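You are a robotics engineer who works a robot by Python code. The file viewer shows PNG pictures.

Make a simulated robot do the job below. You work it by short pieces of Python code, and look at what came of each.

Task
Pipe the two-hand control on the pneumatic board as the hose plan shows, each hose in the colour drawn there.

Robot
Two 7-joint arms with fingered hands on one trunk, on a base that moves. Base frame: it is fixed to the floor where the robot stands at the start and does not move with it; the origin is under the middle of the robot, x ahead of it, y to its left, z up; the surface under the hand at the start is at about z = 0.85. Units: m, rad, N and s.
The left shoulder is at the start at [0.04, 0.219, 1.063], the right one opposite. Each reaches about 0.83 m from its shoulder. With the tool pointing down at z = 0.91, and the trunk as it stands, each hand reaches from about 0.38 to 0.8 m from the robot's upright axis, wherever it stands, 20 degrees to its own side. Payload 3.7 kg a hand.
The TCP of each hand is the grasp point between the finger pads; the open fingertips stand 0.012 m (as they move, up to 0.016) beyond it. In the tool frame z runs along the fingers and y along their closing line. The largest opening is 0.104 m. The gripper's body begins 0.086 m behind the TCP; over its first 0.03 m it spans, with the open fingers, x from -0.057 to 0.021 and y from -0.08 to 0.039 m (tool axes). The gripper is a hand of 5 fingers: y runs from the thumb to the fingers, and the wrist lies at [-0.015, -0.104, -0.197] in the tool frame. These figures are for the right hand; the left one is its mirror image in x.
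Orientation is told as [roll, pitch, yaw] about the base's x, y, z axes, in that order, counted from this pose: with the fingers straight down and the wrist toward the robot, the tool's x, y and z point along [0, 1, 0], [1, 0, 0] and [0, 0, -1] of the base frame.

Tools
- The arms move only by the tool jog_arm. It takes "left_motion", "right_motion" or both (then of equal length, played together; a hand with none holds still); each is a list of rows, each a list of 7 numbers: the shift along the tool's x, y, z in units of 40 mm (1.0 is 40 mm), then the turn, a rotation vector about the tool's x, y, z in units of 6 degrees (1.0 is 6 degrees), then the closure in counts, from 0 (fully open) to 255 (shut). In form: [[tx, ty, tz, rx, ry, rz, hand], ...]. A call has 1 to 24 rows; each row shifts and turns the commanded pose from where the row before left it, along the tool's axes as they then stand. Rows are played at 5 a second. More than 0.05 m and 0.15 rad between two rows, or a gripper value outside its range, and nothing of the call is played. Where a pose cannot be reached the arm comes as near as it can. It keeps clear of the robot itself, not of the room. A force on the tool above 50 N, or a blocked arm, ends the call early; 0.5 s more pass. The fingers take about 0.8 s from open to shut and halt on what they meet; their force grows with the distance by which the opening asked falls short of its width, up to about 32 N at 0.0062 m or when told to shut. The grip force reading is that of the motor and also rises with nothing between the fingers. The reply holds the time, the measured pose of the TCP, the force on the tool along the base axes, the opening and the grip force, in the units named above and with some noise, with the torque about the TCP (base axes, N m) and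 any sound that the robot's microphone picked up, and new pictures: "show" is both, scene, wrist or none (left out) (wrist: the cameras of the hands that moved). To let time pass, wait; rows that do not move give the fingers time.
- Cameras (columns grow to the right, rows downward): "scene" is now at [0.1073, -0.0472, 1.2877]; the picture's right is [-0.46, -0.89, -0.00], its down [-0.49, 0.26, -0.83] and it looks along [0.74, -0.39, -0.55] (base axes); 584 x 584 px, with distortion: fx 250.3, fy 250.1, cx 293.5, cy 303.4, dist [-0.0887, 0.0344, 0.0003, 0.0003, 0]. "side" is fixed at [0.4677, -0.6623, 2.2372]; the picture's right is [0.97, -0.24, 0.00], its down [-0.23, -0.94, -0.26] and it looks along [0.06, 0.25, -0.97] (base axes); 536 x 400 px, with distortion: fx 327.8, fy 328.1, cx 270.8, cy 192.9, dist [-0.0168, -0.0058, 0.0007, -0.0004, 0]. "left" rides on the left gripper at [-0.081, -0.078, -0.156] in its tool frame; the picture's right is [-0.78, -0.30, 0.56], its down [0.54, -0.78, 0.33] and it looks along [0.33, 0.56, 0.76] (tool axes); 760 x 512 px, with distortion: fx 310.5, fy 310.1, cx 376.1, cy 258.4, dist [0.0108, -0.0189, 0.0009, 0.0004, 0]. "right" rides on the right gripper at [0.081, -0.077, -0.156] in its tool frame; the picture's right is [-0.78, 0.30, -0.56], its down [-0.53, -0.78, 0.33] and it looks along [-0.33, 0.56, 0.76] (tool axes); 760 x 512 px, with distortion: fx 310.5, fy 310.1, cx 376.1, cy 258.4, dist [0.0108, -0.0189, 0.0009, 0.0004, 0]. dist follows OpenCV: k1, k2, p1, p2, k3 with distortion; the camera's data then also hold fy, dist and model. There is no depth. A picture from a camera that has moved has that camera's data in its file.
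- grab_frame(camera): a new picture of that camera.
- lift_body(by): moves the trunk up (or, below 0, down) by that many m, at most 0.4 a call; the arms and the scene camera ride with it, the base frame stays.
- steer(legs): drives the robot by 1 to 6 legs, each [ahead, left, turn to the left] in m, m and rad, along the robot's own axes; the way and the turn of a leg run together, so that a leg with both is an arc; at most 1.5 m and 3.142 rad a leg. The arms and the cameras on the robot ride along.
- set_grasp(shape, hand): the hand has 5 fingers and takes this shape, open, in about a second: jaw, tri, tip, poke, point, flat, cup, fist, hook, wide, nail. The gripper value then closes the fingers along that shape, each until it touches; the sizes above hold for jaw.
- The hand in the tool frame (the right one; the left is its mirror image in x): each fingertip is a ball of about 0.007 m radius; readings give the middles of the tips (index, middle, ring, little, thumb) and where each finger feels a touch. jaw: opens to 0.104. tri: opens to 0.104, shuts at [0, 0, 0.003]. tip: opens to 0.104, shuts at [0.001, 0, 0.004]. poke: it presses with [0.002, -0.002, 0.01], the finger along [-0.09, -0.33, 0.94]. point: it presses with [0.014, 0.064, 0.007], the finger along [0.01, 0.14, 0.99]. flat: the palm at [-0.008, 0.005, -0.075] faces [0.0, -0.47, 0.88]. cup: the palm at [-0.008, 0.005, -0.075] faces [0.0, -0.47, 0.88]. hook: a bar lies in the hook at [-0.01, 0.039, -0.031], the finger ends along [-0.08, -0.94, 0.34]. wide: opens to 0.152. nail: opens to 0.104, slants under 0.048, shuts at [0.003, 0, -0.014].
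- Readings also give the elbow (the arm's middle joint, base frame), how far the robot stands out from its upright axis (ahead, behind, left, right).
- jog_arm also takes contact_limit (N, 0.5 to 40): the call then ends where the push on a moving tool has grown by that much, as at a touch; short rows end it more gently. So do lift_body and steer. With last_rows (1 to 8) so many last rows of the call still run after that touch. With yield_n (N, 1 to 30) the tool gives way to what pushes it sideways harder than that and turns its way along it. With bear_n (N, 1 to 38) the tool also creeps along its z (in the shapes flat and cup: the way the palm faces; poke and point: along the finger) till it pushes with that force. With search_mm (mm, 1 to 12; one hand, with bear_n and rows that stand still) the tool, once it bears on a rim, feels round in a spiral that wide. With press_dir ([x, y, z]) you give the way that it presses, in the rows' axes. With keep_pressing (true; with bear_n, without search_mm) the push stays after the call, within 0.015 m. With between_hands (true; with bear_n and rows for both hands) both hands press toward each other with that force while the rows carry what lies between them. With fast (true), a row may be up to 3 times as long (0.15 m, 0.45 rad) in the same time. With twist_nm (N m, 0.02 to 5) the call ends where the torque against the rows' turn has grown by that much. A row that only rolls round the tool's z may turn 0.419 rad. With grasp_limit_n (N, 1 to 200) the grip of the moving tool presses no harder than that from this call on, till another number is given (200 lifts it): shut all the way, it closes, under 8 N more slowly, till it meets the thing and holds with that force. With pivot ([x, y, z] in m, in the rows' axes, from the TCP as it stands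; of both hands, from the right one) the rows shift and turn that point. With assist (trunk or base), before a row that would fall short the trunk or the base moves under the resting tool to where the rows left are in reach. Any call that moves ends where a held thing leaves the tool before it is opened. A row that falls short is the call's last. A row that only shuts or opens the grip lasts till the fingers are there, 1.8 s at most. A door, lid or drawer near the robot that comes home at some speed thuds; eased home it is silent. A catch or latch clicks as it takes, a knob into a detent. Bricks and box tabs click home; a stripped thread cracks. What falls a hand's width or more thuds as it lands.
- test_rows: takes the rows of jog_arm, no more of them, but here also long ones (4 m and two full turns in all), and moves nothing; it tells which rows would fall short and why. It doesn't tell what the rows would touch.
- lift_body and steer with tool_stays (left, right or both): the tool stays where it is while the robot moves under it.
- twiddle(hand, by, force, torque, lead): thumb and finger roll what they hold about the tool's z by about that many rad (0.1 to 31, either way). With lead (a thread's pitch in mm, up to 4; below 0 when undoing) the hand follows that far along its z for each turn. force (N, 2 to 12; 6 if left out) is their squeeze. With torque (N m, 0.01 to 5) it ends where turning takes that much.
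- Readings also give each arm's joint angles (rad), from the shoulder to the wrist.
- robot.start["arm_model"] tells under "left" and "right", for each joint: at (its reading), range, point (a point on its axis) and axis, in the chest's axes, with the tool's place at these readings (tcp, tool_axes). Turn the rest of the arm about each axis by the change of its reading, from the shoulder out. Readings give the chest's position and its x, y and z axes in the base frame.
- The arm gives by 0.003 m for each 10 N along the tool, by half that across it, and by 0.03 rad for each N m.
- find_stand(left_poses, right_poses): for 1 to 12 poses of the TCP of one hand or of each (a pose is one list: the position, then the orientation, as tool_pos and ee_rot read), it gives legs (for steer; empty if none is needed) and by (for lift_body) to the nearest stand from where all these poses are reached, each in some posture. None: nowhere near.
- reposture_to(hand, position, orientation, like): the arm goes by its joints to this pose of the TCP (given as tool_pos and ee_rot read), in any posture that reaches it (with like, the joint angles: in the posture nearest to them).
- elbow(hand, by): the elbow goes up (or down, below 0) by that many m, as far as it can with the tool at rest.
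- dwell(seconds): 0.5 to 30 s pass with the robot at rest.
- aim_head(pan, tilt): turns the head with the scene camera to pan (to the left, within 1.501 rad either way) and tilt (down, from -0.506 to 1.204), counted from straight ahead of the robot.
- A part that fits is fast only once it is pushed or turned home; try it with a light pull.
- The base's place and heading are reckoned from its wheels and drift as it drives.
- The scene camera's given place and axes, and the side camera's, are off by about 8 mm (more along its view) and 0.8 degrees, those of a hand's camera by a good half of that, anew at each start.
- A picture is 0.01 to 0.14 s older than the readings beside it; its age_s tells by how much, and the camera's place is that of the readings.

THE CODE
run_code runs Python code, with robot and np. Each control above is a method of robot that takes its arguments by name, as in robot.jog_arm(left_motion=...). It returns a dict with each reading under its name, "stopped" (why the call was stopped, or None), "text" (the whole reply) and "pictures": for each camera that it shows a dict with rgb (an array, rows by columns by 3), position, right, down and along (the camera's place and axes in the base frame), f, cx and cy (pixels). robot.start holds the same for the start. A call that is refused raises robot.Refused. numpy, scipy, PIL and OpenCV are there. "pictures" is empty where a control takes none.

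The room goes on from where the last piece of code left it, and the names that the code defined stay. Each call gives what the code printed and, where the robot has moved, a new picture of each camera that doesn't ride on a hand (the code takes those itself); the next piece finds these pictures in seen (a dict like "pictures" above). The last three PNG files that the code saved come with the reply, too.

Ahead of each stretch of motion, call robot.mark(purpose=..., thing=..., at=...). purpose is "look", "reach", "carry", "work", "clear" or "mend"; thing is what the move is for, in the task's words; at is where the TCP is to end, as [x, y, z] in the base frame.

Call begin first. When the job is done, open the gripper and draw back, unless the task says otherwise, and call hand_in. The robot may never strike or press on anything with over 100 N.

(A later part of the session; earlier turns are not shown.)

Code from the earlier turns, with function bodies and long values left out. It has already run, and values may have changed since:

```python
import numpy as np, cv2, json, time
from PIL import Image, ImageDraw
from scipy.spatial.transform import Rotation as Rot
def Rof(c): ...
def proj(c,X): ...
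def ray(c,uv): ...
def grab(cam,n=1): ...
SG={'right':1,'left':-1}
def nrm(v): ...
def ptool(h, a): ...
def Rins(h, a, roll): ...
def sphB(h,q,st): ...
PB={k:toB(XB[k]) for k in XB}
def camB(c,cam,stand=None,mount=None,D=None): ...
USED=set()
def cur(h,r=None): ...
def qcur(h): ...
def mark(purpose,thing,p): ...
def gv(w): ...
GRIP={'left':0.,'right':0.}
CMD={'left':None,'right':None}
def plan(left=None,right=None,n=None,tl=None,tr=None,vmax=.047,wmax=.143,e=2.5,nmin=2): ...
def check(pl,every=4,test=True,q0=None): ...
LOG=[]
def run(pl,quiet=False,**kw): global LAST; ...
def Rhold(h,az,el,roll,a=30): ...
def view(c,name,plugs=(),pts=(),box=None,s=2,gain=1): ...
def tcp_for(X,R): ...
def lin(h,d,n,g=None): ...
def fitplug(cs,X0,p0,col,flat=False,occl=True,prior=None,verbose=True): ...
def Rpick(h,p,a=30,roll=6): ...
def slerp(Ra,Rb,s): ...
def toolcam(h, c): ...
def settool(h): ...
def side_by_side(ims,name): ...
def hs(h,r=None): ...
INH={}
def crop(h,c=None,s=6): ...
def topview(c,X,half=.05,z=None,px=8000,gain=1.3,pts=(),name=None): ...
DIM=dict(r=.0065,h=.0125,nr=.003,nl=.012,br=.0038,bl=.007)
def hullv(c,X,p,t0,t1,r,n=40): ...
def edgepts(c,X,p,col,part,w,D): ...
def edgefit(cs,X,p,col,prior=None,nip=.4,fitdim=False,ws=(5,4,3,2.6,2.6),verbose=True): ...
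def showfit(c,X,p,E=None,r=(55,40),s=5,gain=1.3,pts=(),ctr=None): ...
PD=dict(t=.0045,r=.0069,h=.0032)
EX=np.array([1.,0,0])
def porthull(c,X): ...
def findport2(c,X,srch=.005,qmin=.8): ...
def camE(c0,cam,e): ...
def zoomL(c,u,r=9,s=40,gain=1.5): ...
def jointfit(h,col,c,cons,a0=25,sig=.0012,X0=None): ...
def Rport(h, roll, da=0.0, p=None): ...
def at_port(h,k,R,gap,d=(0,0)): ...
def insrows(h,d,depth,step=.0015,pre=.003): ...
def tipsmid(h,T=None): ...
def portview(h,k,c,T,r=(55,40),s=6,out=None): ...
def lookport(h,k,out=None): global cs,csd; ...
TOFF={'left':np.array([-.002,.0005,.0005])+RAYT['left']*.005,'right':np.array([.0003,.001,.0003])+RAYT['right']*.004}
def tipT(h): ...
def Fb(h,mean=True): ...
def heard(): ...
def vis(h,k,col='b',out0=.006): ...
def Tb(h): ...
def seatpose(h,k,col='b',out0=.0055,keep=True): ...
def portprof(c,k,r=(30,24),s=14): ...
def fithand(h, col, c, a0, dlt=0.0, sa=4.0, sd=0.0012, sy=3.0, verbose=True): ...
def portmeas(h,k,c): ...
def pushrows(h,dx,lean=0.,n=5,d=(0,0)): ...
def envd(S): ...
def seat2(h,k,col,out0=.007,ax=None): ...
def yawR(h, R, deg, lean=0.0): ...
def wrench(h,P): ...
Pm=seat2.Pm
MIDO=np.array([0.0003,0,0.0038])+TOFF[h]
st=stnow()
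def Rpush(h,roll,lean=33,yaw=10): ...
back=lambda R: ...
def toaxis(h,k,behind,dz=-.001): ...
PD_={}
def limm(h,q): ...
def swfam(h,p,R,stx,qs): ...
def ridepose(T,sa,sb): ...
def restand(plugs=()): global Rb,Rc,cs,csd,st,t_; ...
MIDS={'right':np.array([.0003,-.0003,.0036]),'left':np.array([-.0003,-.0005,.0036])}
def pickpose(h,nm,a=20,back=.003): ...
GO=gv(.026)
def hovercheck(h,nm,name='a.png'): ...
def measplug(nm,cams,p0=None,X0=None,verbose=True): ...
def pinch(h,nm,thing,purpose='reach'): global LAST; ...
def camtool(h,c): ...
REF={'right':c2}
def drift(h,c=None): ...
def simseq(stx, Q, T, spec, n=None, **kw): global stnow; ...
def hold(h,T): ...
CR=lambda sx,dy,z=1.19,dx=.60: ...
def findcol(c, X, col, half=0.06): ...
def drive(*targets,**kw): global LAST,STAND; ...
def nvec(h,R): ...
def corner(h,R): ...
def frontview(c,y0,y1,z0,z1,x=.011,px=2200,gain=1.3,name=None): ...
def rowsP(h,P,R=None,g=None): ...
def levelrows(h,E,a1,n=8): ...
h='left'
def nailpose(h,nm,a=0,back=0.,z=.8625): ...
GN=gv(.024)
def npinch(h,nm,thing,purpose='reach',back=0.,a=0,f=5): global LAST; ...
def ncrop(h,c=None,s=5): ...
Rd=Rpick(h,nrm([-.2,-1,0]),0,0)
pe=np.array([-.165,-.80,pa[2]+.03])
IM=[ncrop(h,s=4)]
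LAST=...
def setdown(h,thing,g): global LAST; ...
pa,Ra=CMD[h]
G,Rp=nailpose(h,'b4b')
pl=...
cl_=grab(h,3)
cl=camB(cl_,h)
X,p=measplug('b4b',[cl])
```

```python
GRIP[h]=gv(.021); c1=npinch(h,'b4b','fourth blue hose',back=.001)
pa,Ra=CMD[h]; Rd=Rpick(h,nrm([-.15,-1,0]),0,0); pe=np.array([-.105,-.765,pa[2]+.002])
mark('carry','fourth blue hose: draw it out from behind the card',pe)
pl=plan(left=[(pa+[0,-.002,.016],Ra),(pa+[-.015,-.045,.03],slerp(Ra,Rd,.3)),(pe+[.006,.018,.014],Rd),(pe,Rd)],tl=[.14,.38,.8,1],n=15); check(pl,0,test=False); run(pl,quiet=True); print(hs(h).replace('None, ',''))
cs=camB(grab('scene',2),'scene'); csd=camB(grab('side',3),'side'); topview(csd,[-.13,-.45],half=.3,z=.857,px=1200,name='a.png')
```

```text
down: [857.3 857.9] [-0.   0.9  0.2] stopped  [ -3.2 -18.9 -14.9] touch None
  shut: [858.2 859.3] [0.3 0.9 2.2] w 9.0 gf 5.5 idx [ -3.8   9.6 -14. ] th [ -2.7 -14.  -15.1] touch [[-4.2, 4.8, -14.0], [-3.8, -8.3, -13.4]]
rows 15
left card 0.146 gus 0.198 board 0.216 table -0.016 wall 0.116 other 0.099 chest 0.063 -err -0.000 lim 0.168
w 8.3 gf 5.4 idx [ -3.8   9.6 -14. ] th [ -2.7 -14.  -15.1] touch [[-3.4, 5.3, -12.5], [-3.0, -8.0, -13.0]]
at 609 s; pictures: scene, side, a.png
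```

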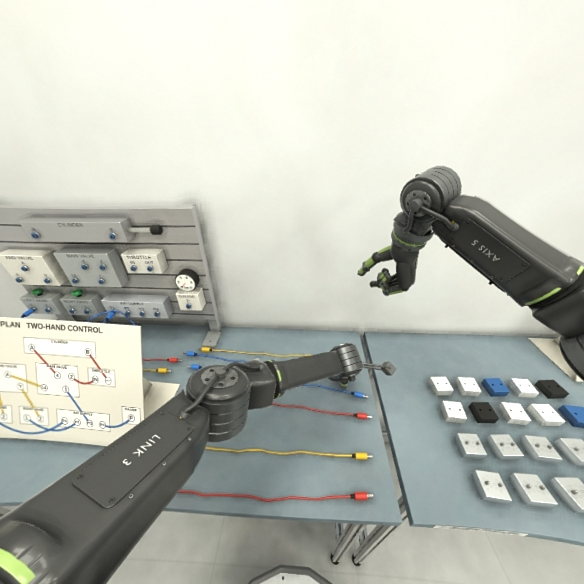

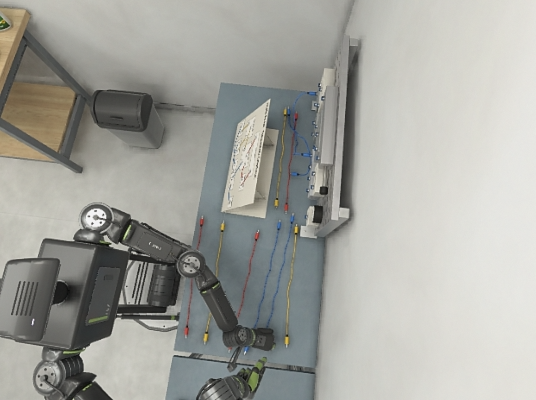

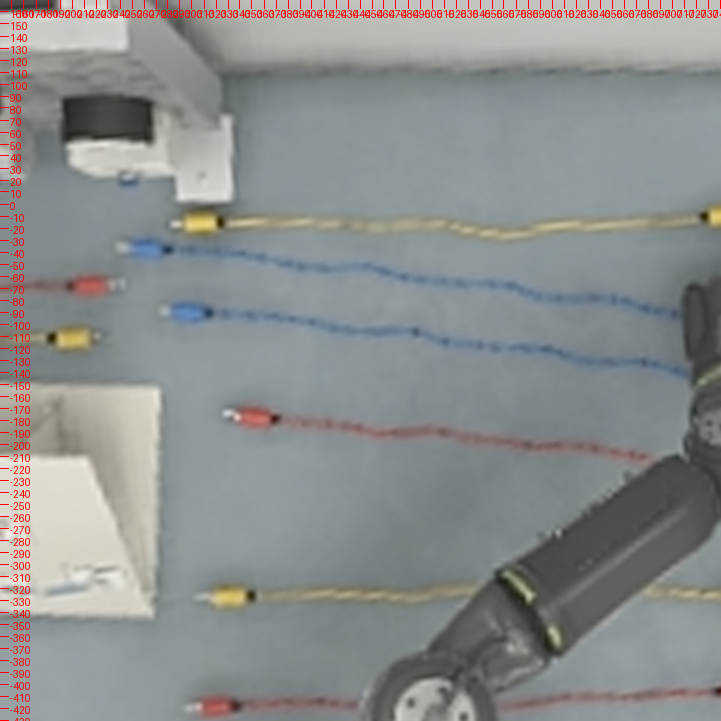

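```python
PD_['b3a']=nrm([.07,1,0]); measplug('b3a',[csd],X0=[-.09,-.306]); PD_['b4a']=nrm([.07,1,0]); measplug('b4a',[csd],X0=[-.036,-.272])
settool('left'); settool('right'); Q={h_:qcur(h_) for h_ in CMD}; T={h_:CMD[h_] for h_ in CMD}; pa,Ra=T['left']
def parkL(stx,dy=.27): return (np.array([stx[0]+.58,stx[1]+dy,1.20]),Rhold('left',-25,0,25,22))
WL=[(pa+[0,.004,.03],Ra),(np.array([-.12,-.60,1.01]),slerp(Ra,parkL(st)[1],.4)),parkL(st)]
Q1,T1=simseq(st,Q,T,dict(left=WL))
INH['right']=(np.array([.001,.001,.0085]),ptool('right',22))
for sy_ in (-.12,-.17,-.22):
    sx=(-.70,sy_,0,st[3]); print('== stand',sy_); T2={h_:ridepose(T1[h_],st,sx) for h_ in T1}; G,Rp=pickpose('right','b3a'); Ra=T2['right'][1]
    Q3,T3=simseq(sx,Q1,T2,dict(right=[(G+[.0,-.04,.19],slerp(Ra,Rp,.5)),(G+[0,-.012,.06],slerp(Ra,Rp,.95)),(G,Rp)]))
    RP=Rins('right',26,34); pP=at_port('right','P2',RP,.009)
    Q4,T4=simseq(sx,Q3,T3,dict(right=[(G+[.005,0,.07],slerp(Rp,RP,.12)),(np.array([-.065,-.25,1.02]),slerp(Rp,RP,.6)),(np.array([-.052,-.14,1.03]),slerp(Rp,RP,.95)),(pP,RP)]))
    Rq=Rpush('right',34,32,10); Q5,T5=simseq(sx,Q4,T4,dict(right=[(PB['P2']-EX*.043-Rq@MIDO,Rq),(PB['P2']-EX*.015-Rq@MIDO,Rq)]))
```

```text
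b3a [ -90.3 -307.3  857. ] az 86.1 moved 1.3
b4a [ -37.4 -273.3  857. ] az 85.2 moved 1.9
rows 17
left card 0.089 gus 0.198 board 0.107 table -0.008 wall 0.173 other 0.054 chest 0.065 -err -0.000 lim 0.176
    {'l': ([1.7, 0.81, -1.21, 1.44, -1.84, 1.77, -1.24], 72)}
== stand -0.12
rows 17
right card 0.008 gus 0.074 board 0.059 table 0.002 wall 0.165 other 0.318 chest 0.160 -err -0.000 lim 0.290
    {'r': ([1.12, 0.74, -1.49, 1.36, -2.18, 0.61, -2.11], 89)}
rows 17
right card 0.010 gus 0.076 board 0.022 table 0.014 wall 0.129 other 0.164 chest 0.084 -err -0.000 lim 0.296
    {'r': ([1.36, -0.11, -1.27, 0.75, -2.28, 1.45, -0.48], 69)}
rows 3
right card 0.025 gus 0.090 board 0.007 table 0.118 wall 0.114 other 0.138 chest 0.060 -err -0.003 lim 0.021
    {'r': ([1.47, -0.38, -1.43, 0.18, -2.09, 1.33, -0.5], 79)}
== stand -0.17
rows 17
right card 0.008 gus 0.074 board 0.059 table 0.002 wall 0.165 other 0.318 chest 0.160 -err -0.000 lim 0.290
    {'r': ([1.15, 0.65, -1.54, 1.37, -2.29, 0.65, -1.94], 89)}
rows 17
right card 0.010 gus 0.076 board 0.022 table 0.014 wall 0.129 other 0.113 chest 0.063 -err -0.000 lim 0.066
    {'r': ([1.41, -0.34, -1.27, 0.41, -2.27, 1.36, -0.55], 68)}
rows 3
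right card 0.023 gus 0.089 board 0.027 table 0.118 wall 0.134 other 0.101 chest 0.061 -err -0.025 lim 0.041
    {'r': ([1.48, -0.36, -1.57, 0.34, -1.98, 1.33, -0.35], 87)}
== stand -0.22
rows 17
right card 0.008 gus 0.074 board 0.059 table 0.002 wall 0.165 other 0.318 chest 0.153 -err -0.000 lim 0.289
    {'r': ([1.19, 0.54, -1.6, 1.36, -2.37, 0.7, -1.8], 89)}
rows 17
right card 0.010 gus 0.068 board 0.030 table 0.014 wall 0.137 other 0.092 chest 0.061 -err -0.026 lim 0.039
    {'r': ([1.43, -0.36, -1.43, 0.44, -2.14, 1.32, -0.44], 78)}
rows 3
right card 0.010 gus 0.063 board 0.037 table 0.119 wall 0.144 other 0.090 chest 0.061 -err -0.054 lim 0.039
    {'r': ([1.44, -0.36, -1.44, 0.42, -2.14, 1.35, -0.26], 79)}
at 609 s; pictures: none, as the robot has not moved
```

```python
def pickpose(h,nm,a=22,back=.003):
    X,p=PB[nm],PD_[nm]; R=Rpick(h,p,a,0); G=X-p*back-R@(MIDS[h]+TOFF[h]*.7); G[2]=tcp_for([0,0,.8605],R)[2]; return G,R
def who(h,q,stx):
    S=sphB(h,q,stx); d=[envd(S[i:i+1])['card'] for i in range(len(S))]; i=int(np.argmin(d)); return i,len(S),S[i].round(3),round(d[i],3)
for sy_ in (-.05,):
    sx=(-.695,sy_,0,st[3]); T2={h_:ridepose(T1[h_],st,sx) for h_ in T1}; G,Rp=pickpose('right','b3a'); Ra=T2['right'][1]
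    Q3,T3=simseq(sx,Q1,T2,dict(right=[(G+[.015,-.02,.21],slerp(Ra,Rp,.45)),(G+[0.004,-.02,.07],slerp(Ra,Rp,.95)),(G,Rp)])); print(who('right',Q3['right'],sx))
    RP=Rins('right',26,34); pP=at_port('right','P2',RP,.009)
    Q4,T4=simseq(sx,Q3,T3,dict(right=[(G+[.008,-.004,.07],slerp(Rp,RP,.12)),(np.array([-.062,-.26,1.02]),slerp(Rp,RP,.6)),(np.array([-.05,-.14,1.025]),slerp(Rp,RP,.95)),(pP,RP)]))
    Rq=Rpush('right',34,32,10); Q5,T5=simseq(sx,Q4,T4,dict(right=[(PB['P2']-EX*.043-Rq@MIDO,Rq),(PB['P2']-EX*.015-Rq@MIDO,Rq)]))
```

```text
rows 17
right card 0.014 gus 0.079 board 0.054 table 0.002 wall 0.157 other 0.318 chest 0.161 -err -0.000 lim 0.292
    {'r': ([1.05, 0.86, -1.38, 1.31, -1.91, 0.54, -2.45], 89)}
(75, 76, array([-0.174, -0.289,  1.049,  0.02 ]), np.float64(0.024))
rows 17
right card 0.012 gus 0.075 board 0.022 table 0.013 wall 0.129 other 0.234 chest 0.110 -err -0.000 lim 0.448
    {'r': ([1.32, 0.13, -1.27, 1.03, -2.25, 1.5, -0.47], 70)}
rows 3
right card 0.022 gus 0.090 board 0.005 table 0.118 wall 0.112 other 0.208 chest 0.095 -err -0.000 lim 0.388
    {'r': ([1.37, -0.01, -1.27, 0.76, -2.28, 1.51, -0.37], 70)}
at 609 s; pictures: none, as the robot has not moved
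```

```python
h='left'; mark('clear','fourth blue hose',parkL(st)[0]); GRIP[h]=GN
pl=plan(left=[(pa,T['left'][1])]+WL,tl=[.12,.26,.58,1],n=20); run(pl,quiet=True)
mark('reach','third blue hose',G); drive((-.695,-.068,0)); restand()
measplug('b3a',[cs,csd]); measplug('b4a',[cs,csd]); view(cs,'a.png',box=(250,270,480,420),s=4,gain=1.2,plugs=[(PB[n],PD_[n]) for n in ('b3a','b4a')])
```

```text
stand [-0.688 -0.076  0.009  1.235] None []
  stand fit n 30 shift [ 0.7 -0.2  2.5] rms 0.19
  st [-0.687 -0.078  0.011  1.235]
<string>:21: RuntimeWarning: divide by zero encountered in divide
<string>:21: RuntimeWarning: invalid value encountered in divide
Traceback (most recent call last):
  File "code234", line 4, in <module>
    measplug('b3a',[cs,csd]); measplug('b4a',[cs,csd]); view(cs,'a.png',box=(250,270,480,420),s=4,gain=1.2,plugs=[(PB[n],PD_[n]) for n in ('b3a','b4a')])
    ~~~~~~~~^^^^^^^^^^^^^^^^
  File "code200", line 4, in measplug
    X,p=fitplug(cams,X0,p0,col,prior=lambda X,p:np.r_[(X[2]-.857)*3000,p[2]*100,np.cross(p,p0)[2]*(40 if close else 0)],verbose=False)
        ~~~~~~~^^^^^^^^^^^^^^^^^^^^^^^^^^^^^^^^^^^^^^^^^^^^^^^^^^^^^^^^^^^^^^^^^^^^^^^^^^^^^^^^^^^^^^^^^^^^^^^^^^^^^^^^^^^^^^^^^^^^^^^
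ValueError: Residuals are not finite in the initial point.
at 619 s; pictures: scene, side
```

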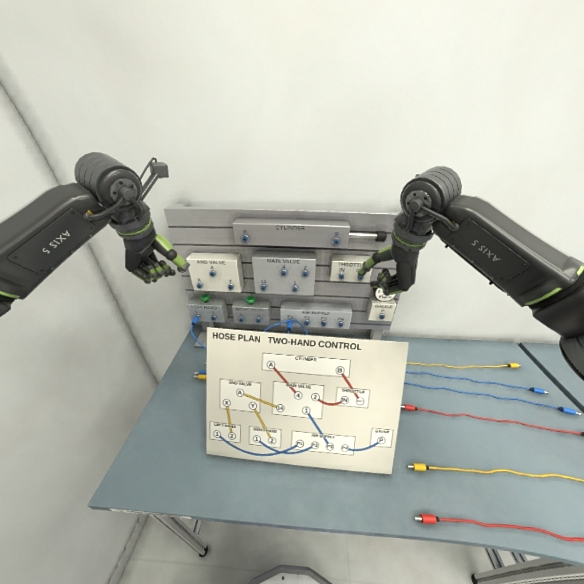

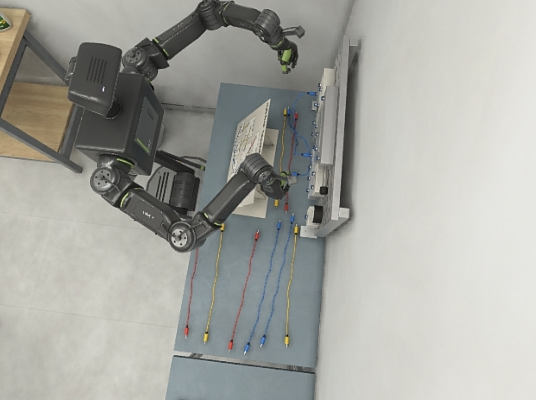

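```python
cr=camB(grab('right',3),'right'); cl=camB(grab('left',3),'left'); u=proj(cr,PB['P2'])[0].round(); ul=proj(cl,PB['P2'])[0].round()
side_by_side([frontview(cs,-.16,.14,.94,1.04,x=.002,px=2400),],'a.png')
side_by_side([view(cr,None,box=(u[0]-50,u[1]-50,u[0]+70,u[1]+70),s=4,gain=1.3,pts=[PB['P2']]),view(cl,None,box=(ul[0]-80,ul[1]-80,ul[0]+40,ul[1]+40),s=4,gain=1.3,pts=[PB['P2']])],'b.png')
```

```text
at 619 s; pictures: a.png, b.png
```

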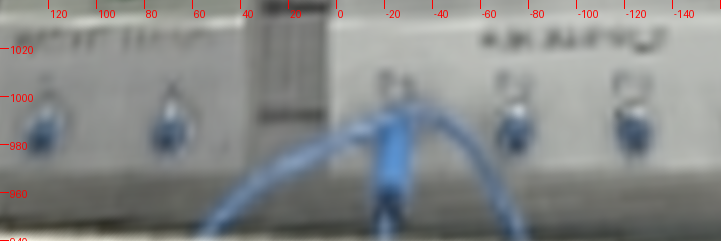

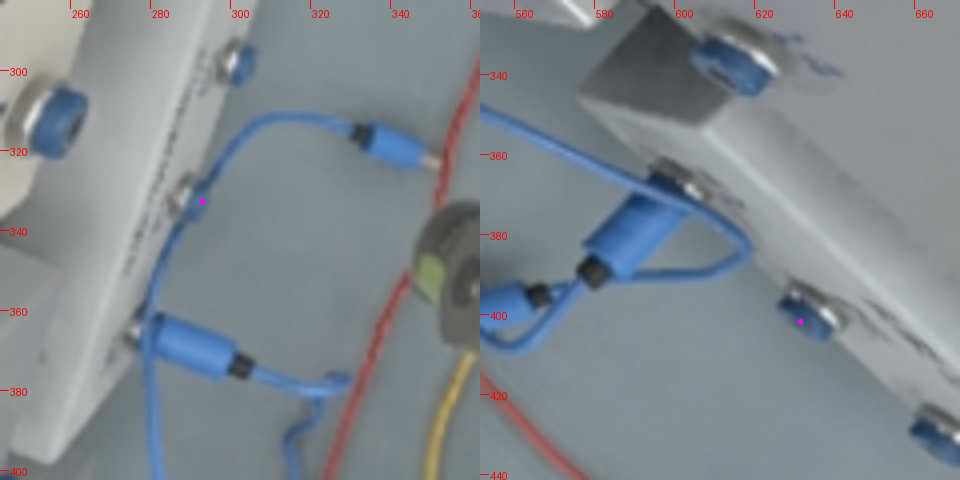

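```python
h='right'; settool(h); settool('left'); G,Rp=pickpose(h,'b3a'); Ra=CMD[h][1]
pl=plan(right=[(G+[.015,-.02,.21],slerp(Ra,Rp,.45),GO),(G+[0.004,-.02,.075],slerp(Ra,Rp,.95),GO),(G+[0,0,.014],Rp,GO)]); check(pl,0,test=False)
mark('reach','third blue hose',G); run(pl); hovercheck(h,'b3a')
```

```text
rows 17
right card 0.010 gus 0.088 board 0.054 table 0.016 wall 0.157 other 0.318 chest 0.160 -err -0.000 lim 0.286
  ! right joints allow a turn about the tool's z of: [1.92, -0.175]
r p [ -92.5 -309.7  879.6] F [0.1 0.8 0.6] T [0.01 0.02 0.02] w 0.0257 gf 0 q [ 1.08  0.87 -1.4   1.43 -2.07  0.6  -2.23] sw 88 dev [-0.4  2.1  1.4] 0.5deg
b3a [ -90.4 -306.8  856.9] az 85.5 moved 0.5
  to go [  0.7  -2.8 -14.4] turn 0.7
at 623 s; pictures: scene, side, a.png
```

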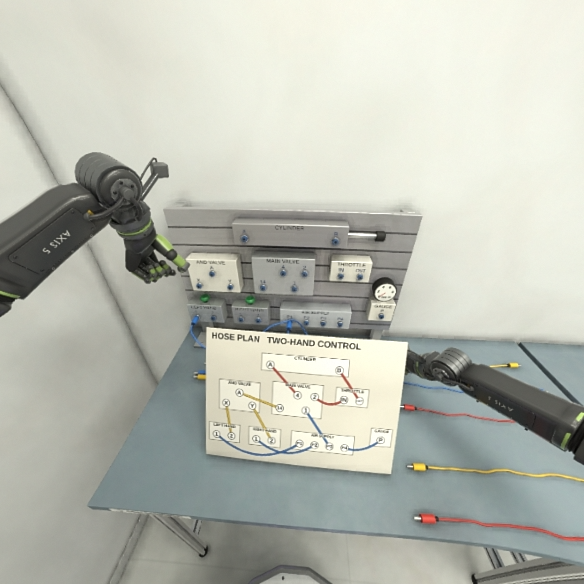

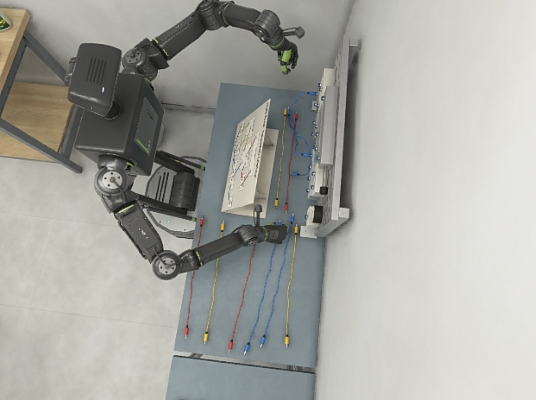

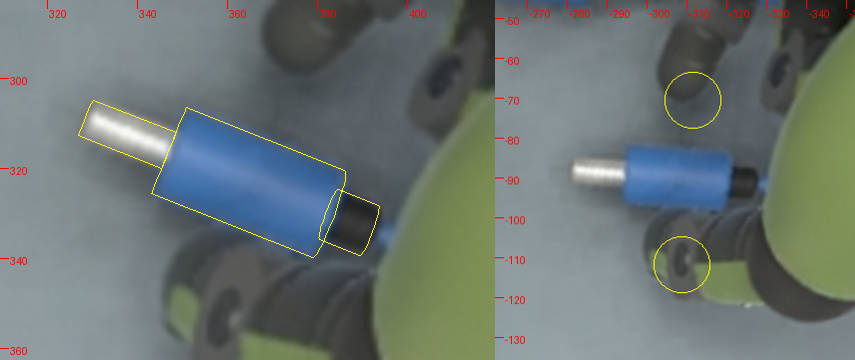

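```python
c1=pinch(h,'b3a','third blue hose')
mark('carry','third blue hose',CMD[h][0]+[0,0,.02]); run(lin(h,[0,0,.02],3),quiet=True); print(hs(h).replace('None, ',''))
c2=grab(h,2); REF[h]=c2; fithand(h,'b',c2,22).save('a.png'); CMD[h]=toolcam(h,c2)
def Rfor(h,roll,lean):
    # hand leaned by 'lean', rolled by 'roll', with the held plug's yaw taken out
    p=INH[h][1]; a=np.degrees(np.arctan2(p[2],p[0]*SG[h])); return Rport(h,roll,lean-a)
RP=Rfor(h,34,25); pP=at_port(h,'P2',RP,.010); pa,Ra=CMD[h]
pl=plan(right=[(pa+[.008,0,.05],slerp(Ra,RP,.1)),(np.array([-.062,-.26,1.02]),slerp(Ra,RP,.6)),(np.array([-.05,-.14,1.02]),slerp(Ra,RP,.95)),(pP,RP)],n=20); Q2=check(pl,5,test=False)
print('cam at engagement',(pP+[.017,0,0]+RP@camtool(h,c2)['position']).round(3))
```

```text
down: [859.3 860.5] [ 1.2 -0.2 -0.1] stopped -0.1 -21.4   2.9] touch None
  shut: [859.8 861.3] [ 1.  -0.1  3. ] w 10.5 gf 2.1 idx [ 0.9 10.   4.6] th [  0.5 -14.4   2.8] touch [[-0.7, 5.0, 5.3], [-1.0, -9.0, 4.4]]
STOPPED stopped in row 3 (right hand): the held thing left the tool; the commanded pose is now the measured one
  ! right joints allow a turn about the tool's z of: [1.92, -0.175]
  ! stopped in row 3 (right hand): the held thing left the tool; the commanded pose is now the measured one
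r p [ -91.1 -315.1  876.3] F [ 0.2 -0.9 -0.5] T [-0.03 -0.01  0.  ] w 0.0000 gf 3 q [ 1.08  0.87 -1.4   1.42 -2.08  0.61 -2.23] sw 88 dev [-0.8 -0.9 -8.7] 0.2deg
w 0.0 gf 2.6 idx [2.7 4.7 3.8] th [-0.5 -7.8  2.8] touch None
  hand r [ 4.8 -5.1  9.4] a 23.0 yaw 0.3 tip [28.8 -5.  19.6] ahead 5.6 out 0.4 y -6.2 dist 196.2 40
rows 20
   5 r [-0.08 -0.31  0.97] [ 1.19  0.88 -1.3   1.54 -2.15  0.93 -1.78] sw 82
   10 r [-0.06 -0.27  1.02] [ 1.28  0.74 -1.25  1.54 -2.2   1.28 -1.24] sw 77
   15 r [-0.05 -0.18  1.02] [ 1.31  0.43 -1.22  1.37 -2.23  1.55 -0.66] sw 71
   20 r [-0.04 -0.08  0.98] [ 1.3   0.1  -1.25  1.04 -2.28  1.53 -0.44] sw 68
right card 0.012 gus 0.073 board 0.024 table 0.023 wall 0.131 other 0.218 chest 0.105 -err -0.000 lim 0.411
cam at engagement [-0.018 -0.116  1.171]
at 627 s; pictures: scene, side, a.png
```

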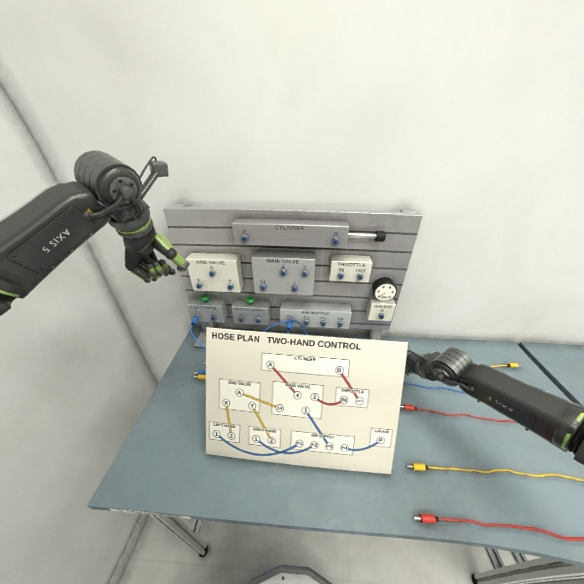

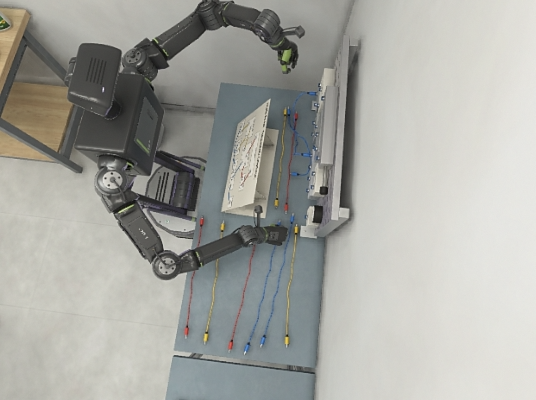

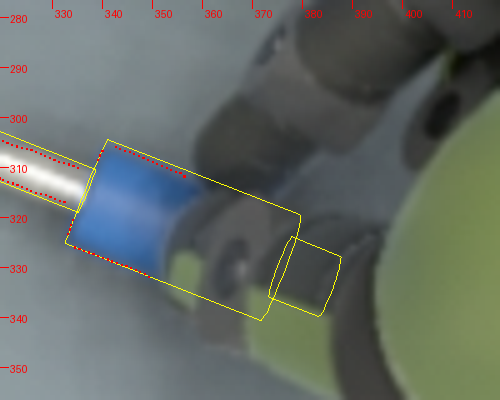

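```python
def pickpose(h,nm,a=21,back=.003):
    X,p=PB[nm],PD_[nm]; R=Rpick(h,p,a,1.5); G=X-p*back-R@(MIDS[h]+TOFF[h]*.7); G[2]=tcp_for([0,0,.8605],R)[2]; return G,R
def pinch(h,nm,thing,purpose='reach',f=4,b=4):
    global LAST
    G,R=pickpose(h,nm); mark(purpose,thing,G+[0,0,-.003]); g=GRIP[h]
    pl=plan(**{h:[(G+[0,0,.003],R,g),(G+[0,0,-.0075],R,g)]},n=6,e=.5,**{'t'+h[0]:[.34,1]})
    LAST=robot.jog_arm(**{h+'_motion':pl[h]['rows'].tolist()},contact_limit=3); LOG.append(LAST)
    tz=lambda:((cur(h)[0]+np.array(LAST[h+'_fingertips'])[[0,4]]@R.T)[:,2]*1000).round(1)
    print('  down:',tz(),Fb(h),'stopped' if LAST['stopped'] else 'NO STOP',hs(h)[40:].replace('None, ',''))
    if tz().min()>862: CMD[h]=None; raise RuntimeError('stopped high')
    LAST=robot.jog_arm(**{h+'_motion':[[0,0,0,0,0,0,g]]*4+[[0,0,0,0,0,0,255]]},grasp_limit_n=f,bear_n=b,press_dir=(R.T@[0,0,-1]).tolist()); GRIP[h]=255; LOG.append(LAST)
    c_=settool(h); f_=np.array(LAST[h+'_fingertips']); print('  shut:',tz(),Fb(h),'sep %.1f'%((f_[0,1]-f_[4,1])*1000),hs(h).replace('None, ','')); return c_
mark('mend','third blue hose',G); settool(h); run(lin(h,[0,0,.002],1,GO),quiet=True); hovercheck(h,'b3a')
c1=pinch(h,'b3a','third blue hose','mend'); crop(h,c1,5).save('b.png')
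```

```text
b3a [ -90.6 -306.4  857. ] az 85.0 moved 0.5
  to go [ -1.    3.3 -17.1] turn 1.7
  down: [858.9 859.8] [-0.1  0.9  1.5] stopped  0.2 -20.9   3.9] touch [[-4.8, 20.7, 11.9], None]
  shut: [858.  859.1] [ 0.7 -0.2  2.9] sep 23.7 w 8.8 gf 3.8 idx [1.5 9.8 4. ] th [ -0.1 -13.9   2.9] touch [[-0.9, 7.4, 7.5], [0.4, -8.7, 3.9]]
at 632 s; pictures: scene, side, a.png, b.png
```

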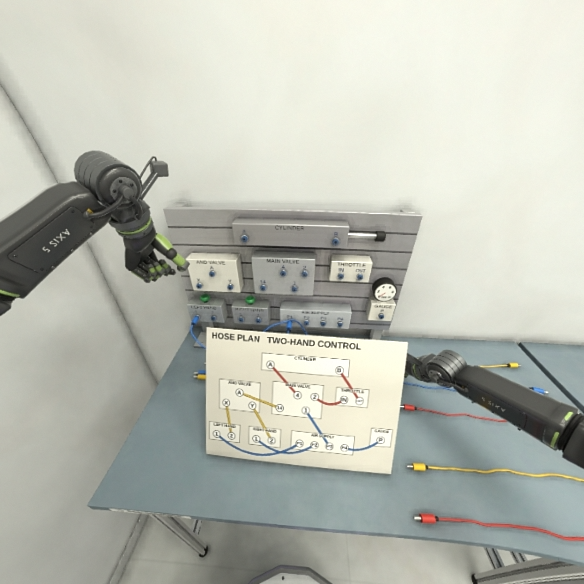

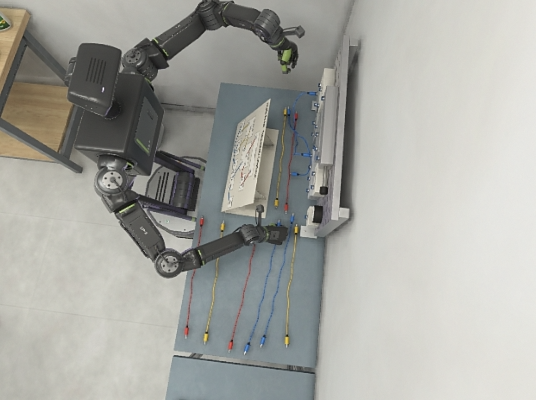

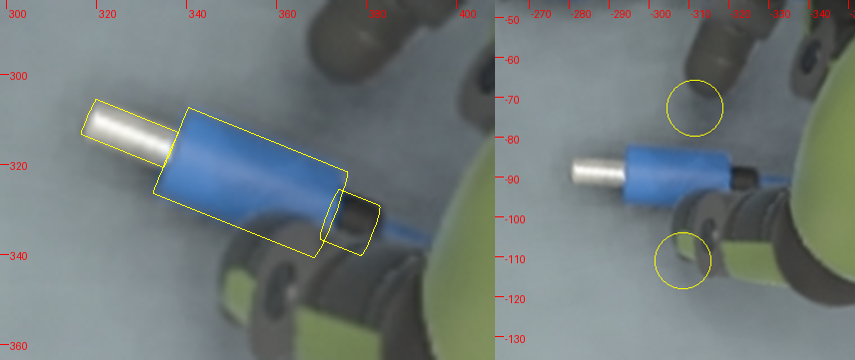

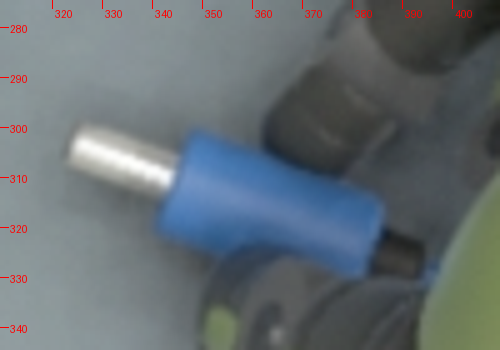

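```python
def toff(h,r=None):
    r=r or LAST; t=r.get(h+'_touch'); f=np.array(r[h+'_fingertips'])
    if not t or t[0] is None or t[4] is None: return 'NO TOUCH'
    return 'off %.1f/%.1f sep %.1f w %.1f gf %.1f'%((t[0][2]-f[0,2])*1000,(t[4][2]-f[4,2])*1000,(f[0,1]-f[4,1])*1000,r[h+'_grip_width']*1000,r[h+'_gripper_force'])
mark('carry','third blue hose',CMD[h][0]+[0,0,.02]); ok=run(lin(h,[0,0,.02],3),quiet=True,grasp_limit_n=3); print(toff(h))
c2=grab(h,2); REF[h]=c2; fithand(h,'b',c2,22).save('a.png'); CMD[h]=toolcam(h,c2)
```

```text
off 1.2/2.7 sep 24.6 w 7.6 gf 2.8
  hand r [ 1.6 -0.5  8.8] a 23.8 yaw 0.0 tip [25.4 -0.5 19.3] ahead 2.8 out 0.6 y -0.2 dist 198.7 40
at 633 s; pictures: scene, side, a.png
```

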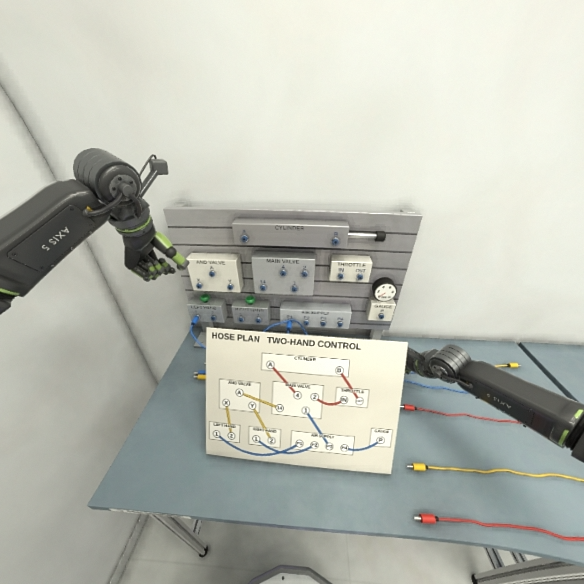

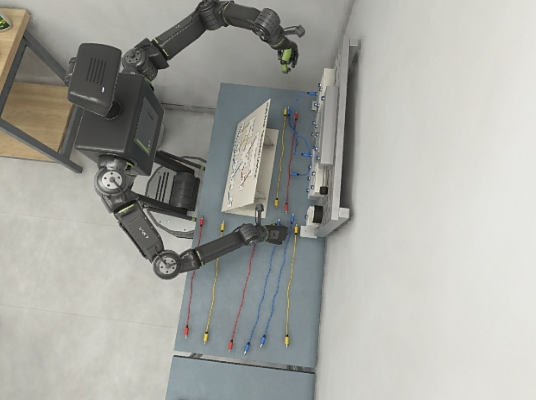

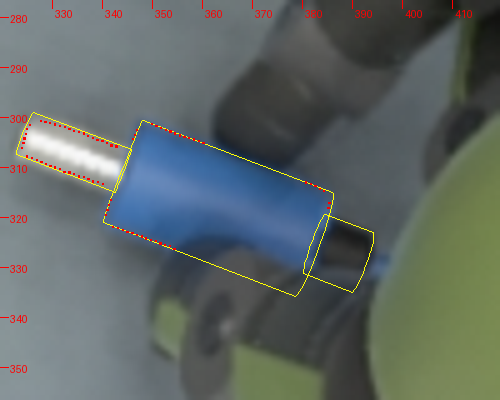

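```python
k='P2'; RP=Rfor(h,34,26); pP=at_port(h,k,RP,.010); pa,Ra=CMD[h]
pl=plan(right=[(pa+[.008,0,.05],slerp(Ra,RP,.1)),(np.array([-.062,-.26,1.015]),slerp(Ra,RP,.6)),(np.array([-.05,-.14,1.012]),slerp(Ra,RP,.95)),(pP,RP)],n=20); Q2=check(pl,0,test=False)
def localport(h,k,c,others):
    # image shift of nearby free ports gives the correction for this one
    ds=[]
    for o in others:
        if o in USED: continue
        uv=findport2(c,PB[o],srch=.003,qmin=.8)
        if uv is None: continue
        d=c['position']+ray(c,uv)*np.linalg.norm(PB[o]-c['position'])-PB[o]
        if np.linalg.norm(d)<.006: ds.append((o,d))
    print('   ports',[(o,(d*1000).round(1).tolist()) for o,d in ds])
    own=[d for o,d in ds if o==k]
    return PB[k]+(own[0] if own else np.mean([d for o,d in ds],0) if ds else 0)
def atport(h,k,col,a0,others=(),sa=6,fit=None):
    global Pm
    c0_=grab(h,3); c=camB(c0_,h); T=toolcam(h,c0_); CMD[h]=T; im=(fit or fithand)(h,col,c0_,a0,sa=sa); Pm=localport(h,k,c,(k,)+tuple(others))
    d=Pm-(T[0]+T[1]@tipT(h)); print('   to port',(d*1000).round(1),'dir',(T[1]@INH[h][1]).round(3),toff(h),'cam',c['position'].round(3),'ahead %.3f'%(st[0]+LAST['stands out'][0]))
    side_by_side([im.resize((450,360)),portview(h,k,c,T).resize((495,360))],'a.png'); return d
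mark('carry','third blue hose to air supply P2',pP); ok=run(pl,quiet=True,grasp_limit_n=2.5)
if ok: d=atport(h,k,'b',22,('P3','P4'))
```

```text
rows 20
right card 0.013 gus 0.068 board 0.024 table 0.028 wall 0.131 other 0.213 chest 0.104 -err -0.000 lim 0.428
  hand r [ 2. -1.  9.] a 26.2 yaw -0.2 tip [25.4 -1.1 20.5] ahead 3.3 out 0.5 y -0.7 dist 198.5 46
   ports [('P2', [-2.0, -0.5, -0.4]), ('P3', [-1.8, -1.0, -0.2]), ('P4', [-1.9, -0.8, -0.1])]
   to port [ 5.9 -1.   0.8] dir [ 1.     0.002 -0.002] off 1.1/2.4 sep 24.6 w 7.2 gf 2.5 cam [-0.033 -0.112  1.174] ahead -0.020
at 638 s; pictures: scene, side, a.png
```

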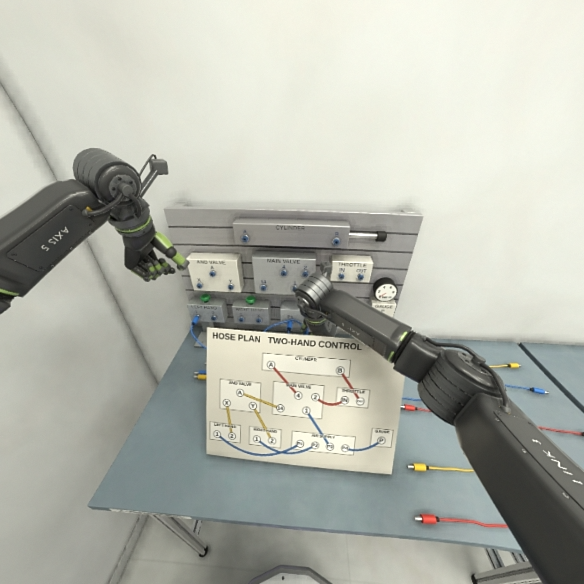

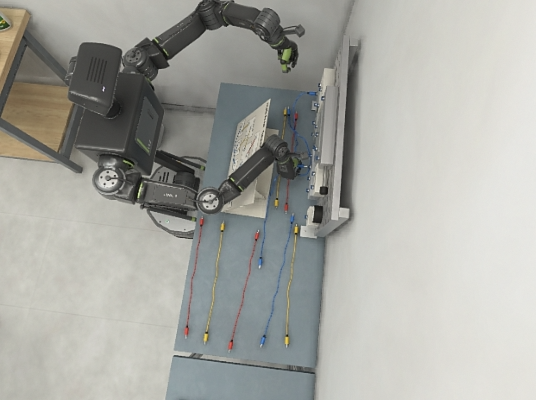

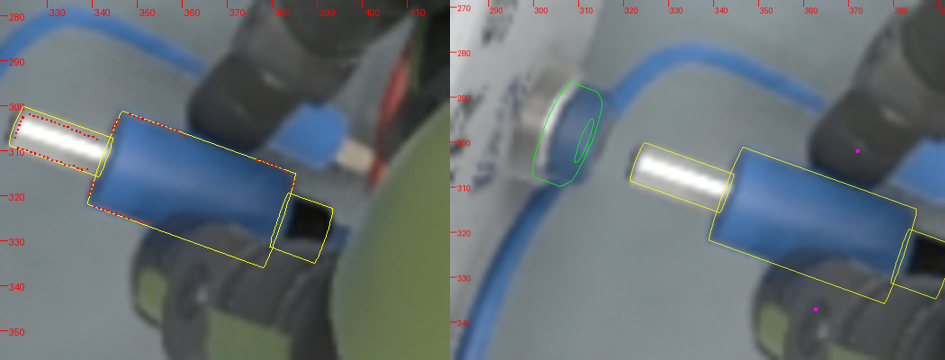

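```python
def engage(h,k,d,thing,f=8,push=.005):
    mark('work',thing,CMD[h][0]+d+[.006,0,0])
    pl=insrows(h,d,.008); r=robot.jog_arm(**{h+'_motion':pl[h]['rows'].tolist()},contact_limit=2); globals()['LAST']=r; LOG.append(r)
    c_=settool(h); print('   fed','stop' if r['stopped'] else 'NO STOP',(r['stopped'] or '')[30:70],'nipple-port',((CMD[h][0]+CMD[h][1]@tipT(h)-Pm)*1000).round(1),Fb(h),toff(h))
    return c_
c_=engage(h,k,d+[0,-.0002,.001],'third blue hose into air supply P2'); seat2(h,k,'b',.010).save('a.png')
```

```text
fed stop  the force on the tool changed by as muc nipple-port [1.8 0.1 0.8] [-0.7  0.3 -0.3] off 1.4/2.5 sep 23.5 w 7.2 gf 2.4
   showing 13.5 mm dir [0.998 0.035 0.056] front-port [ 1.7 -0.4] tips-plug [-2.3 -1.9  1.7] 30  cam x -0.025
at 640 s; pictures: scene, side, a.png
```

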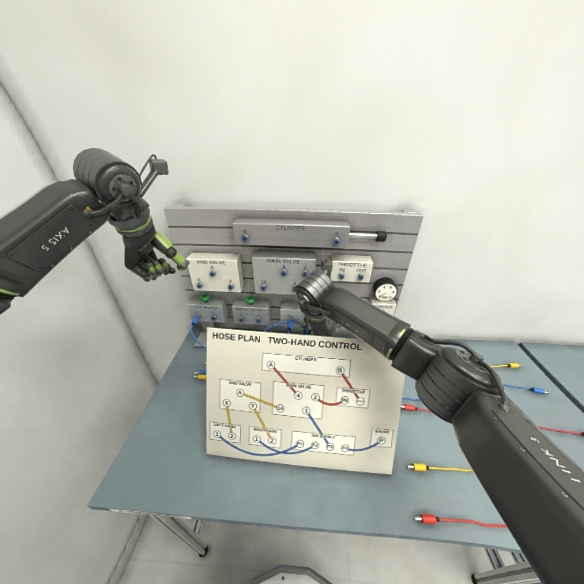

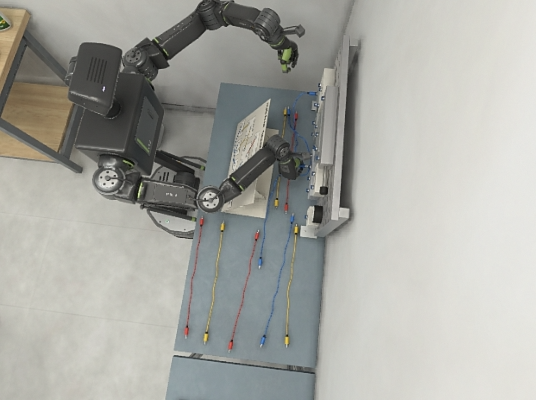

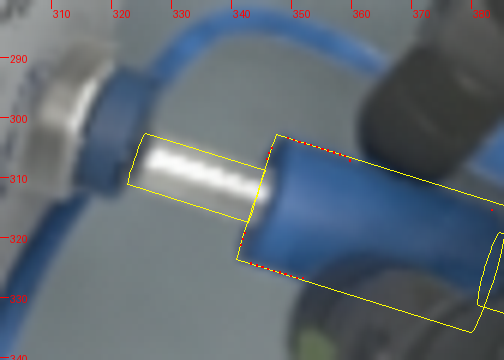

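```python
c0_=grab(h,6); c=camB(c0_,h); T_=toolcam(h,c0_); im=fithand(h,'b',c0_,20,sa=20,sy=10); Pm=localport(h,k,c,(k,'P3','P4'))
print('tip-port',((T_[0]+T_[1]@tipT(h)-Pm)*1000).round(1),'dir',(T_[1]@INH[h][1]).round(3),hs(h))
u=proj(c,Pm)[0].round(); side_by_side([im,view(c,None,box=(u[0]-16,u[1]-16,u[0]+34,u[1]+24),s=12,gain=1.5,pts=[Pm])],'a.png')
cs=camB(grab('scene',6),'scene'); cl=camB(grab('left',6),'left'); ul=proj(cl,Pm)[0].round(); us=proj(cs,Pm)[0].round(); W=T_[0]+T_[1]@INH[h][0]; P_=T_[1]@INH[h][1]
side_by_side([showfit(cl,W,P_,r=(25,25),s=10,ctr=Pm-EX*.012,gain=1.5),view(cl,None,box=(ul[0]-35,ul[1]-25,ul[0]+15,ul[1]+25),s=10,gain=1.5,pts=[Pm]),showfit(cs,W,P_,r=(12,12),s=20,ctr=Pm,gain=1.5).resize((500,500))],'b.png')
```

```text
hand r [ 0.4 -0.9  8.1] a 34.5 yaw -1.5 tip [21.9 -1.5 22.9] ahead 1.6 out 0.2 y -1.1 dist 198.4 30
   ports [('P2', [-1.0, -1.3, -0.4]), ('P3', [-0.7, -0.9, -0.0]), ('P4', [-0.6, -0.4, 0.1])]
tip-port [-1.3  3.3 -2. ] dir [ 0.989  0.103 -0.109] w 7.2 gf 2.4 idx [1.2 9.4 4.4] th [  0.1 -14.1   2.6] touch [[0.2, 3.9, 5.8], None, None, None, [0.1, -7.9, 5.1]]
Traceback (most recent call last):
  File "code242", line 3, in <module>
    u=proj(c,Pm)[0].round(); side_by_side([im,view(c,None,box=(u[0]-16,u[1]-16,u[0]+34,u[1]+24),s=12,gain=1.5,pts=[Pm])],'a.png')
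                             ~~~~~~~~~~~~^^^^^^^^^^^^^^^^^^^^^^^^^^^^^^^^^^^^^^^^^^^^^^^^^^^^^^^^^^^^^^^^^^^^^^^^^^^^^^^^^^^^^^^^
  File "code65", line 12, in side_by_side
    def side_by_side(ims,name): Image.fromarray(np.hstack([np.array(i) for i in ims])).save(name)
                                                ~~~~~~~~~^^^^^^^^^^^^^^^^^^^^^^^^^^^^
ValueError: all the input array dimensions except for the concatenation axis must match exactly, but along dimension 0, the array at index 0 has size 400 and the array at index 1 has size 480
at 640 s; pictures: none, as the robot has not moved
```

```python
def side_by_side(ims,name):
    ims=[i if isinstance(i,Image.Image) else Image.fromarray(i) for i in ims]; H=ims[0].height
    Image.fromarray(np.hstack([np.array(i if i.height==H else i.resize((int(i.width*H/i.height),H))) for i in ims])).save(name)
cl=camB(grab('left',8),'left'); ul=proj(cl,Pm)[0].round(); W=T_[0]+T_[1]@INH[h][0]; P_=T_[1]@INH[h][1]
side_by_side([im,view(c,None,box=(u[0]-16,u[1]-16,u[0]+34,u[1]+24),s=12,gain=1.5,pts=[Pm])],'a.png')
side_by_side([showfit(cl,W,P_,r=(25,25),s=10,ctr=Pm-EX*.012,gain=1.5),view(cl,None,box=(ul[0]-35,ul[1]-25,ul[0]+15,ul[1]+25),s=10,gain=1.5,pts=[Pm])],'b.png'); print(nrm(Pm-cl['position']),np.linalg.norm(Pm-cl['position']))
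```

```text
[ 0.198 -0.542 -0.817] 0.5062100438739194
at 640 s; pictures: a.png, b.png
```

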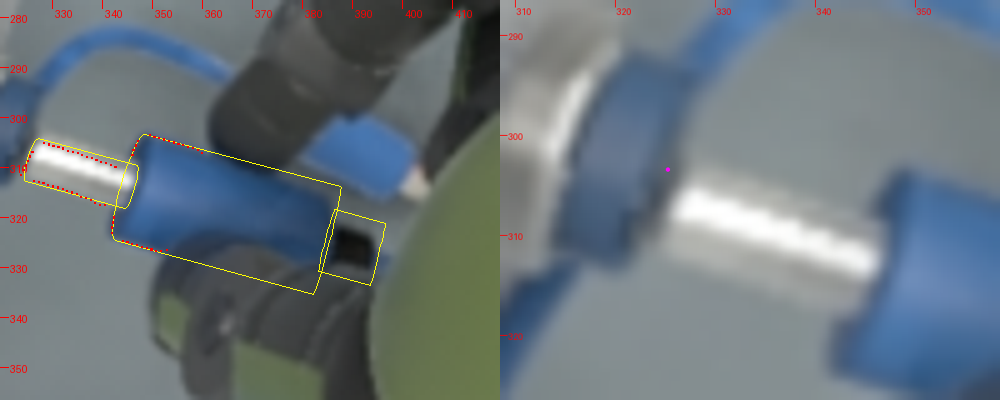

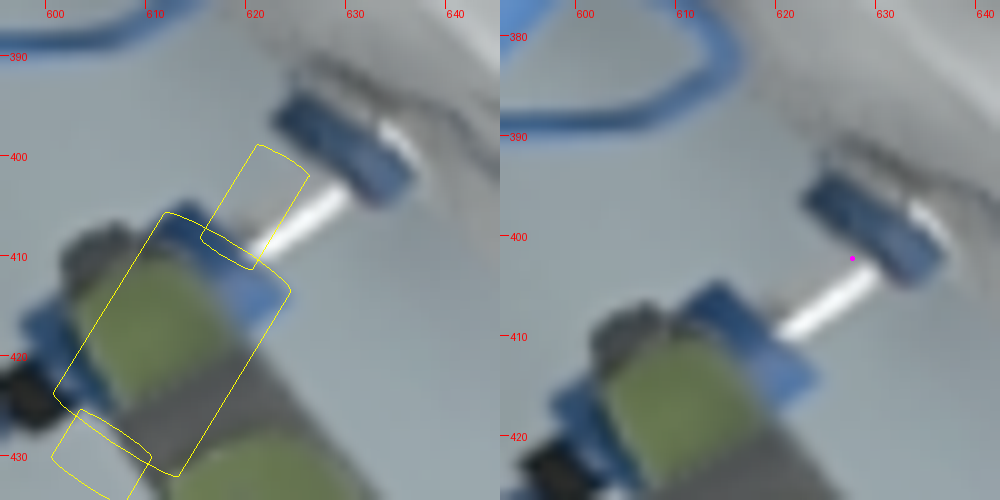

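```python
def anchor(c,k,others=(),srch=.004,verbose=True):
    # turn the camera slightly so that the port (or its neighbours) falls where the model has it
    rs=[]
    for o in (k,)+tuple(others):
        if o in USED and o!=k: continue
        uv=findport2(c,PB[o],srch=srch,qmin=.78)
        if uv is None: continue
        w=np.cross(ray(c,uv),nrm(PB[o]-c['position']))
        if np.linalg.norm(w)*np.linalg.norm(PB[o]-c['position'])<.008: rs.append((o,w,findport2.q))
    if not rs: print('   anchor: no port'); return dict(c)
    own=[w for o,w,q in rs if o==k and q>.88]; w=own[0] if own else np.mean([w for o,w,q in rs],0)
    o=dict(c); o['right'],o['down'],o['along']=(Rot.from_rotvec(w).as_matrix()@Rof(c)).T
    if verbose: print('   anchor',[(n,'%.1f'%(np.linalg.norm(w_)*np.linalg.norm(PB[n]-c['position'])*1000),'q%.2f'%q) for n,w_,q in rs])
    return o
OTH={'left':'right','right':'left'}
def fit2(h,k,col,X0,p0,others=(),second=None,name='a.png'):
    c0_=grab(h,4); T=toolcam(h,c0_); CMD[h]=T; ca=anchor(camB(c0_,h),k,others); o=second or OTH[h]; cb=anchor(camB(grab(o,6),o),k,others); ca['dark']=50; cb['dark']=50
    pr=lambda X,p:np.r_[(X-X0)/.004,(p-p0)/.15]*.5
    X,p=fitplug([ca,cb],X0,p0,col,prior=lambda X,p:pr(X,p)*2,verbose=False)
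    X,p,E=edgefit([ca,cb],X,p,col,prior=pr,nip=0,verbose=False,ws=(4,3,2.6,2.6))
    tip=X+p*(DIM['h']+DIM['nl']); d=PB[k]-tip; fit2.X,fit2.p,fit2.c=X,p,(ca,cb)
    print('   2-view: tip->port',(d*1000).round(1),'dir',p.round(3),'edges',[len(e[1]) for e in E],'tips-plug',((tipsmid(h,T)-X)*1000).round(1))
    ims=[]
    for c,e in zip((ca,cb),E):
        r=int(np.linalg.norm(proj(c,X+EX*.02)[0]-proj(c,X)[0])*1.5)+4; ctr=X+EX*.006; s=240/r
        im=showfit(c,X,p,e,r=(r,r),s=s,ctr=ctr,gain=1.4); b=proj(c,ctr)[0].round()-r; dr=ImageDraw.Draw(im)
        for V in (porthull(c,PB[k])[0],hullv(c,PB[k],EX,0,1e-5,PD['h'])[0]): V=(V+.5-b)*s; dr.line([tuple(v) for v in np.vstack([V,V[:1]])],fill=(0,255,0))
        ims.append(im)
    side_by_side(ims,name); return d
d=fit2(h,k,'b',PB[k]+[-.027,.002,.001],nrm([1,0,.08]),('P3','P4'))
```

```text
anchor [('P2', '1.7', 'q0.82'), ('P3', '1.2', 'q0.99'), ('P4', '0.8', 'q0.99')]
   anchor [('P2', '0.6', 'q0.98'), ('P3', '0.5', 'q0.98'), ('P4', '0.7', 'q0.96')]
   2-view: tip->port [ 1.5 -0.7 -3.3] dir [ 0.973 -0.031  0.227] edges [48, 9] tips-plug [-2.7 -3.3  2.9]
at 640 s; pictures: a.png
```

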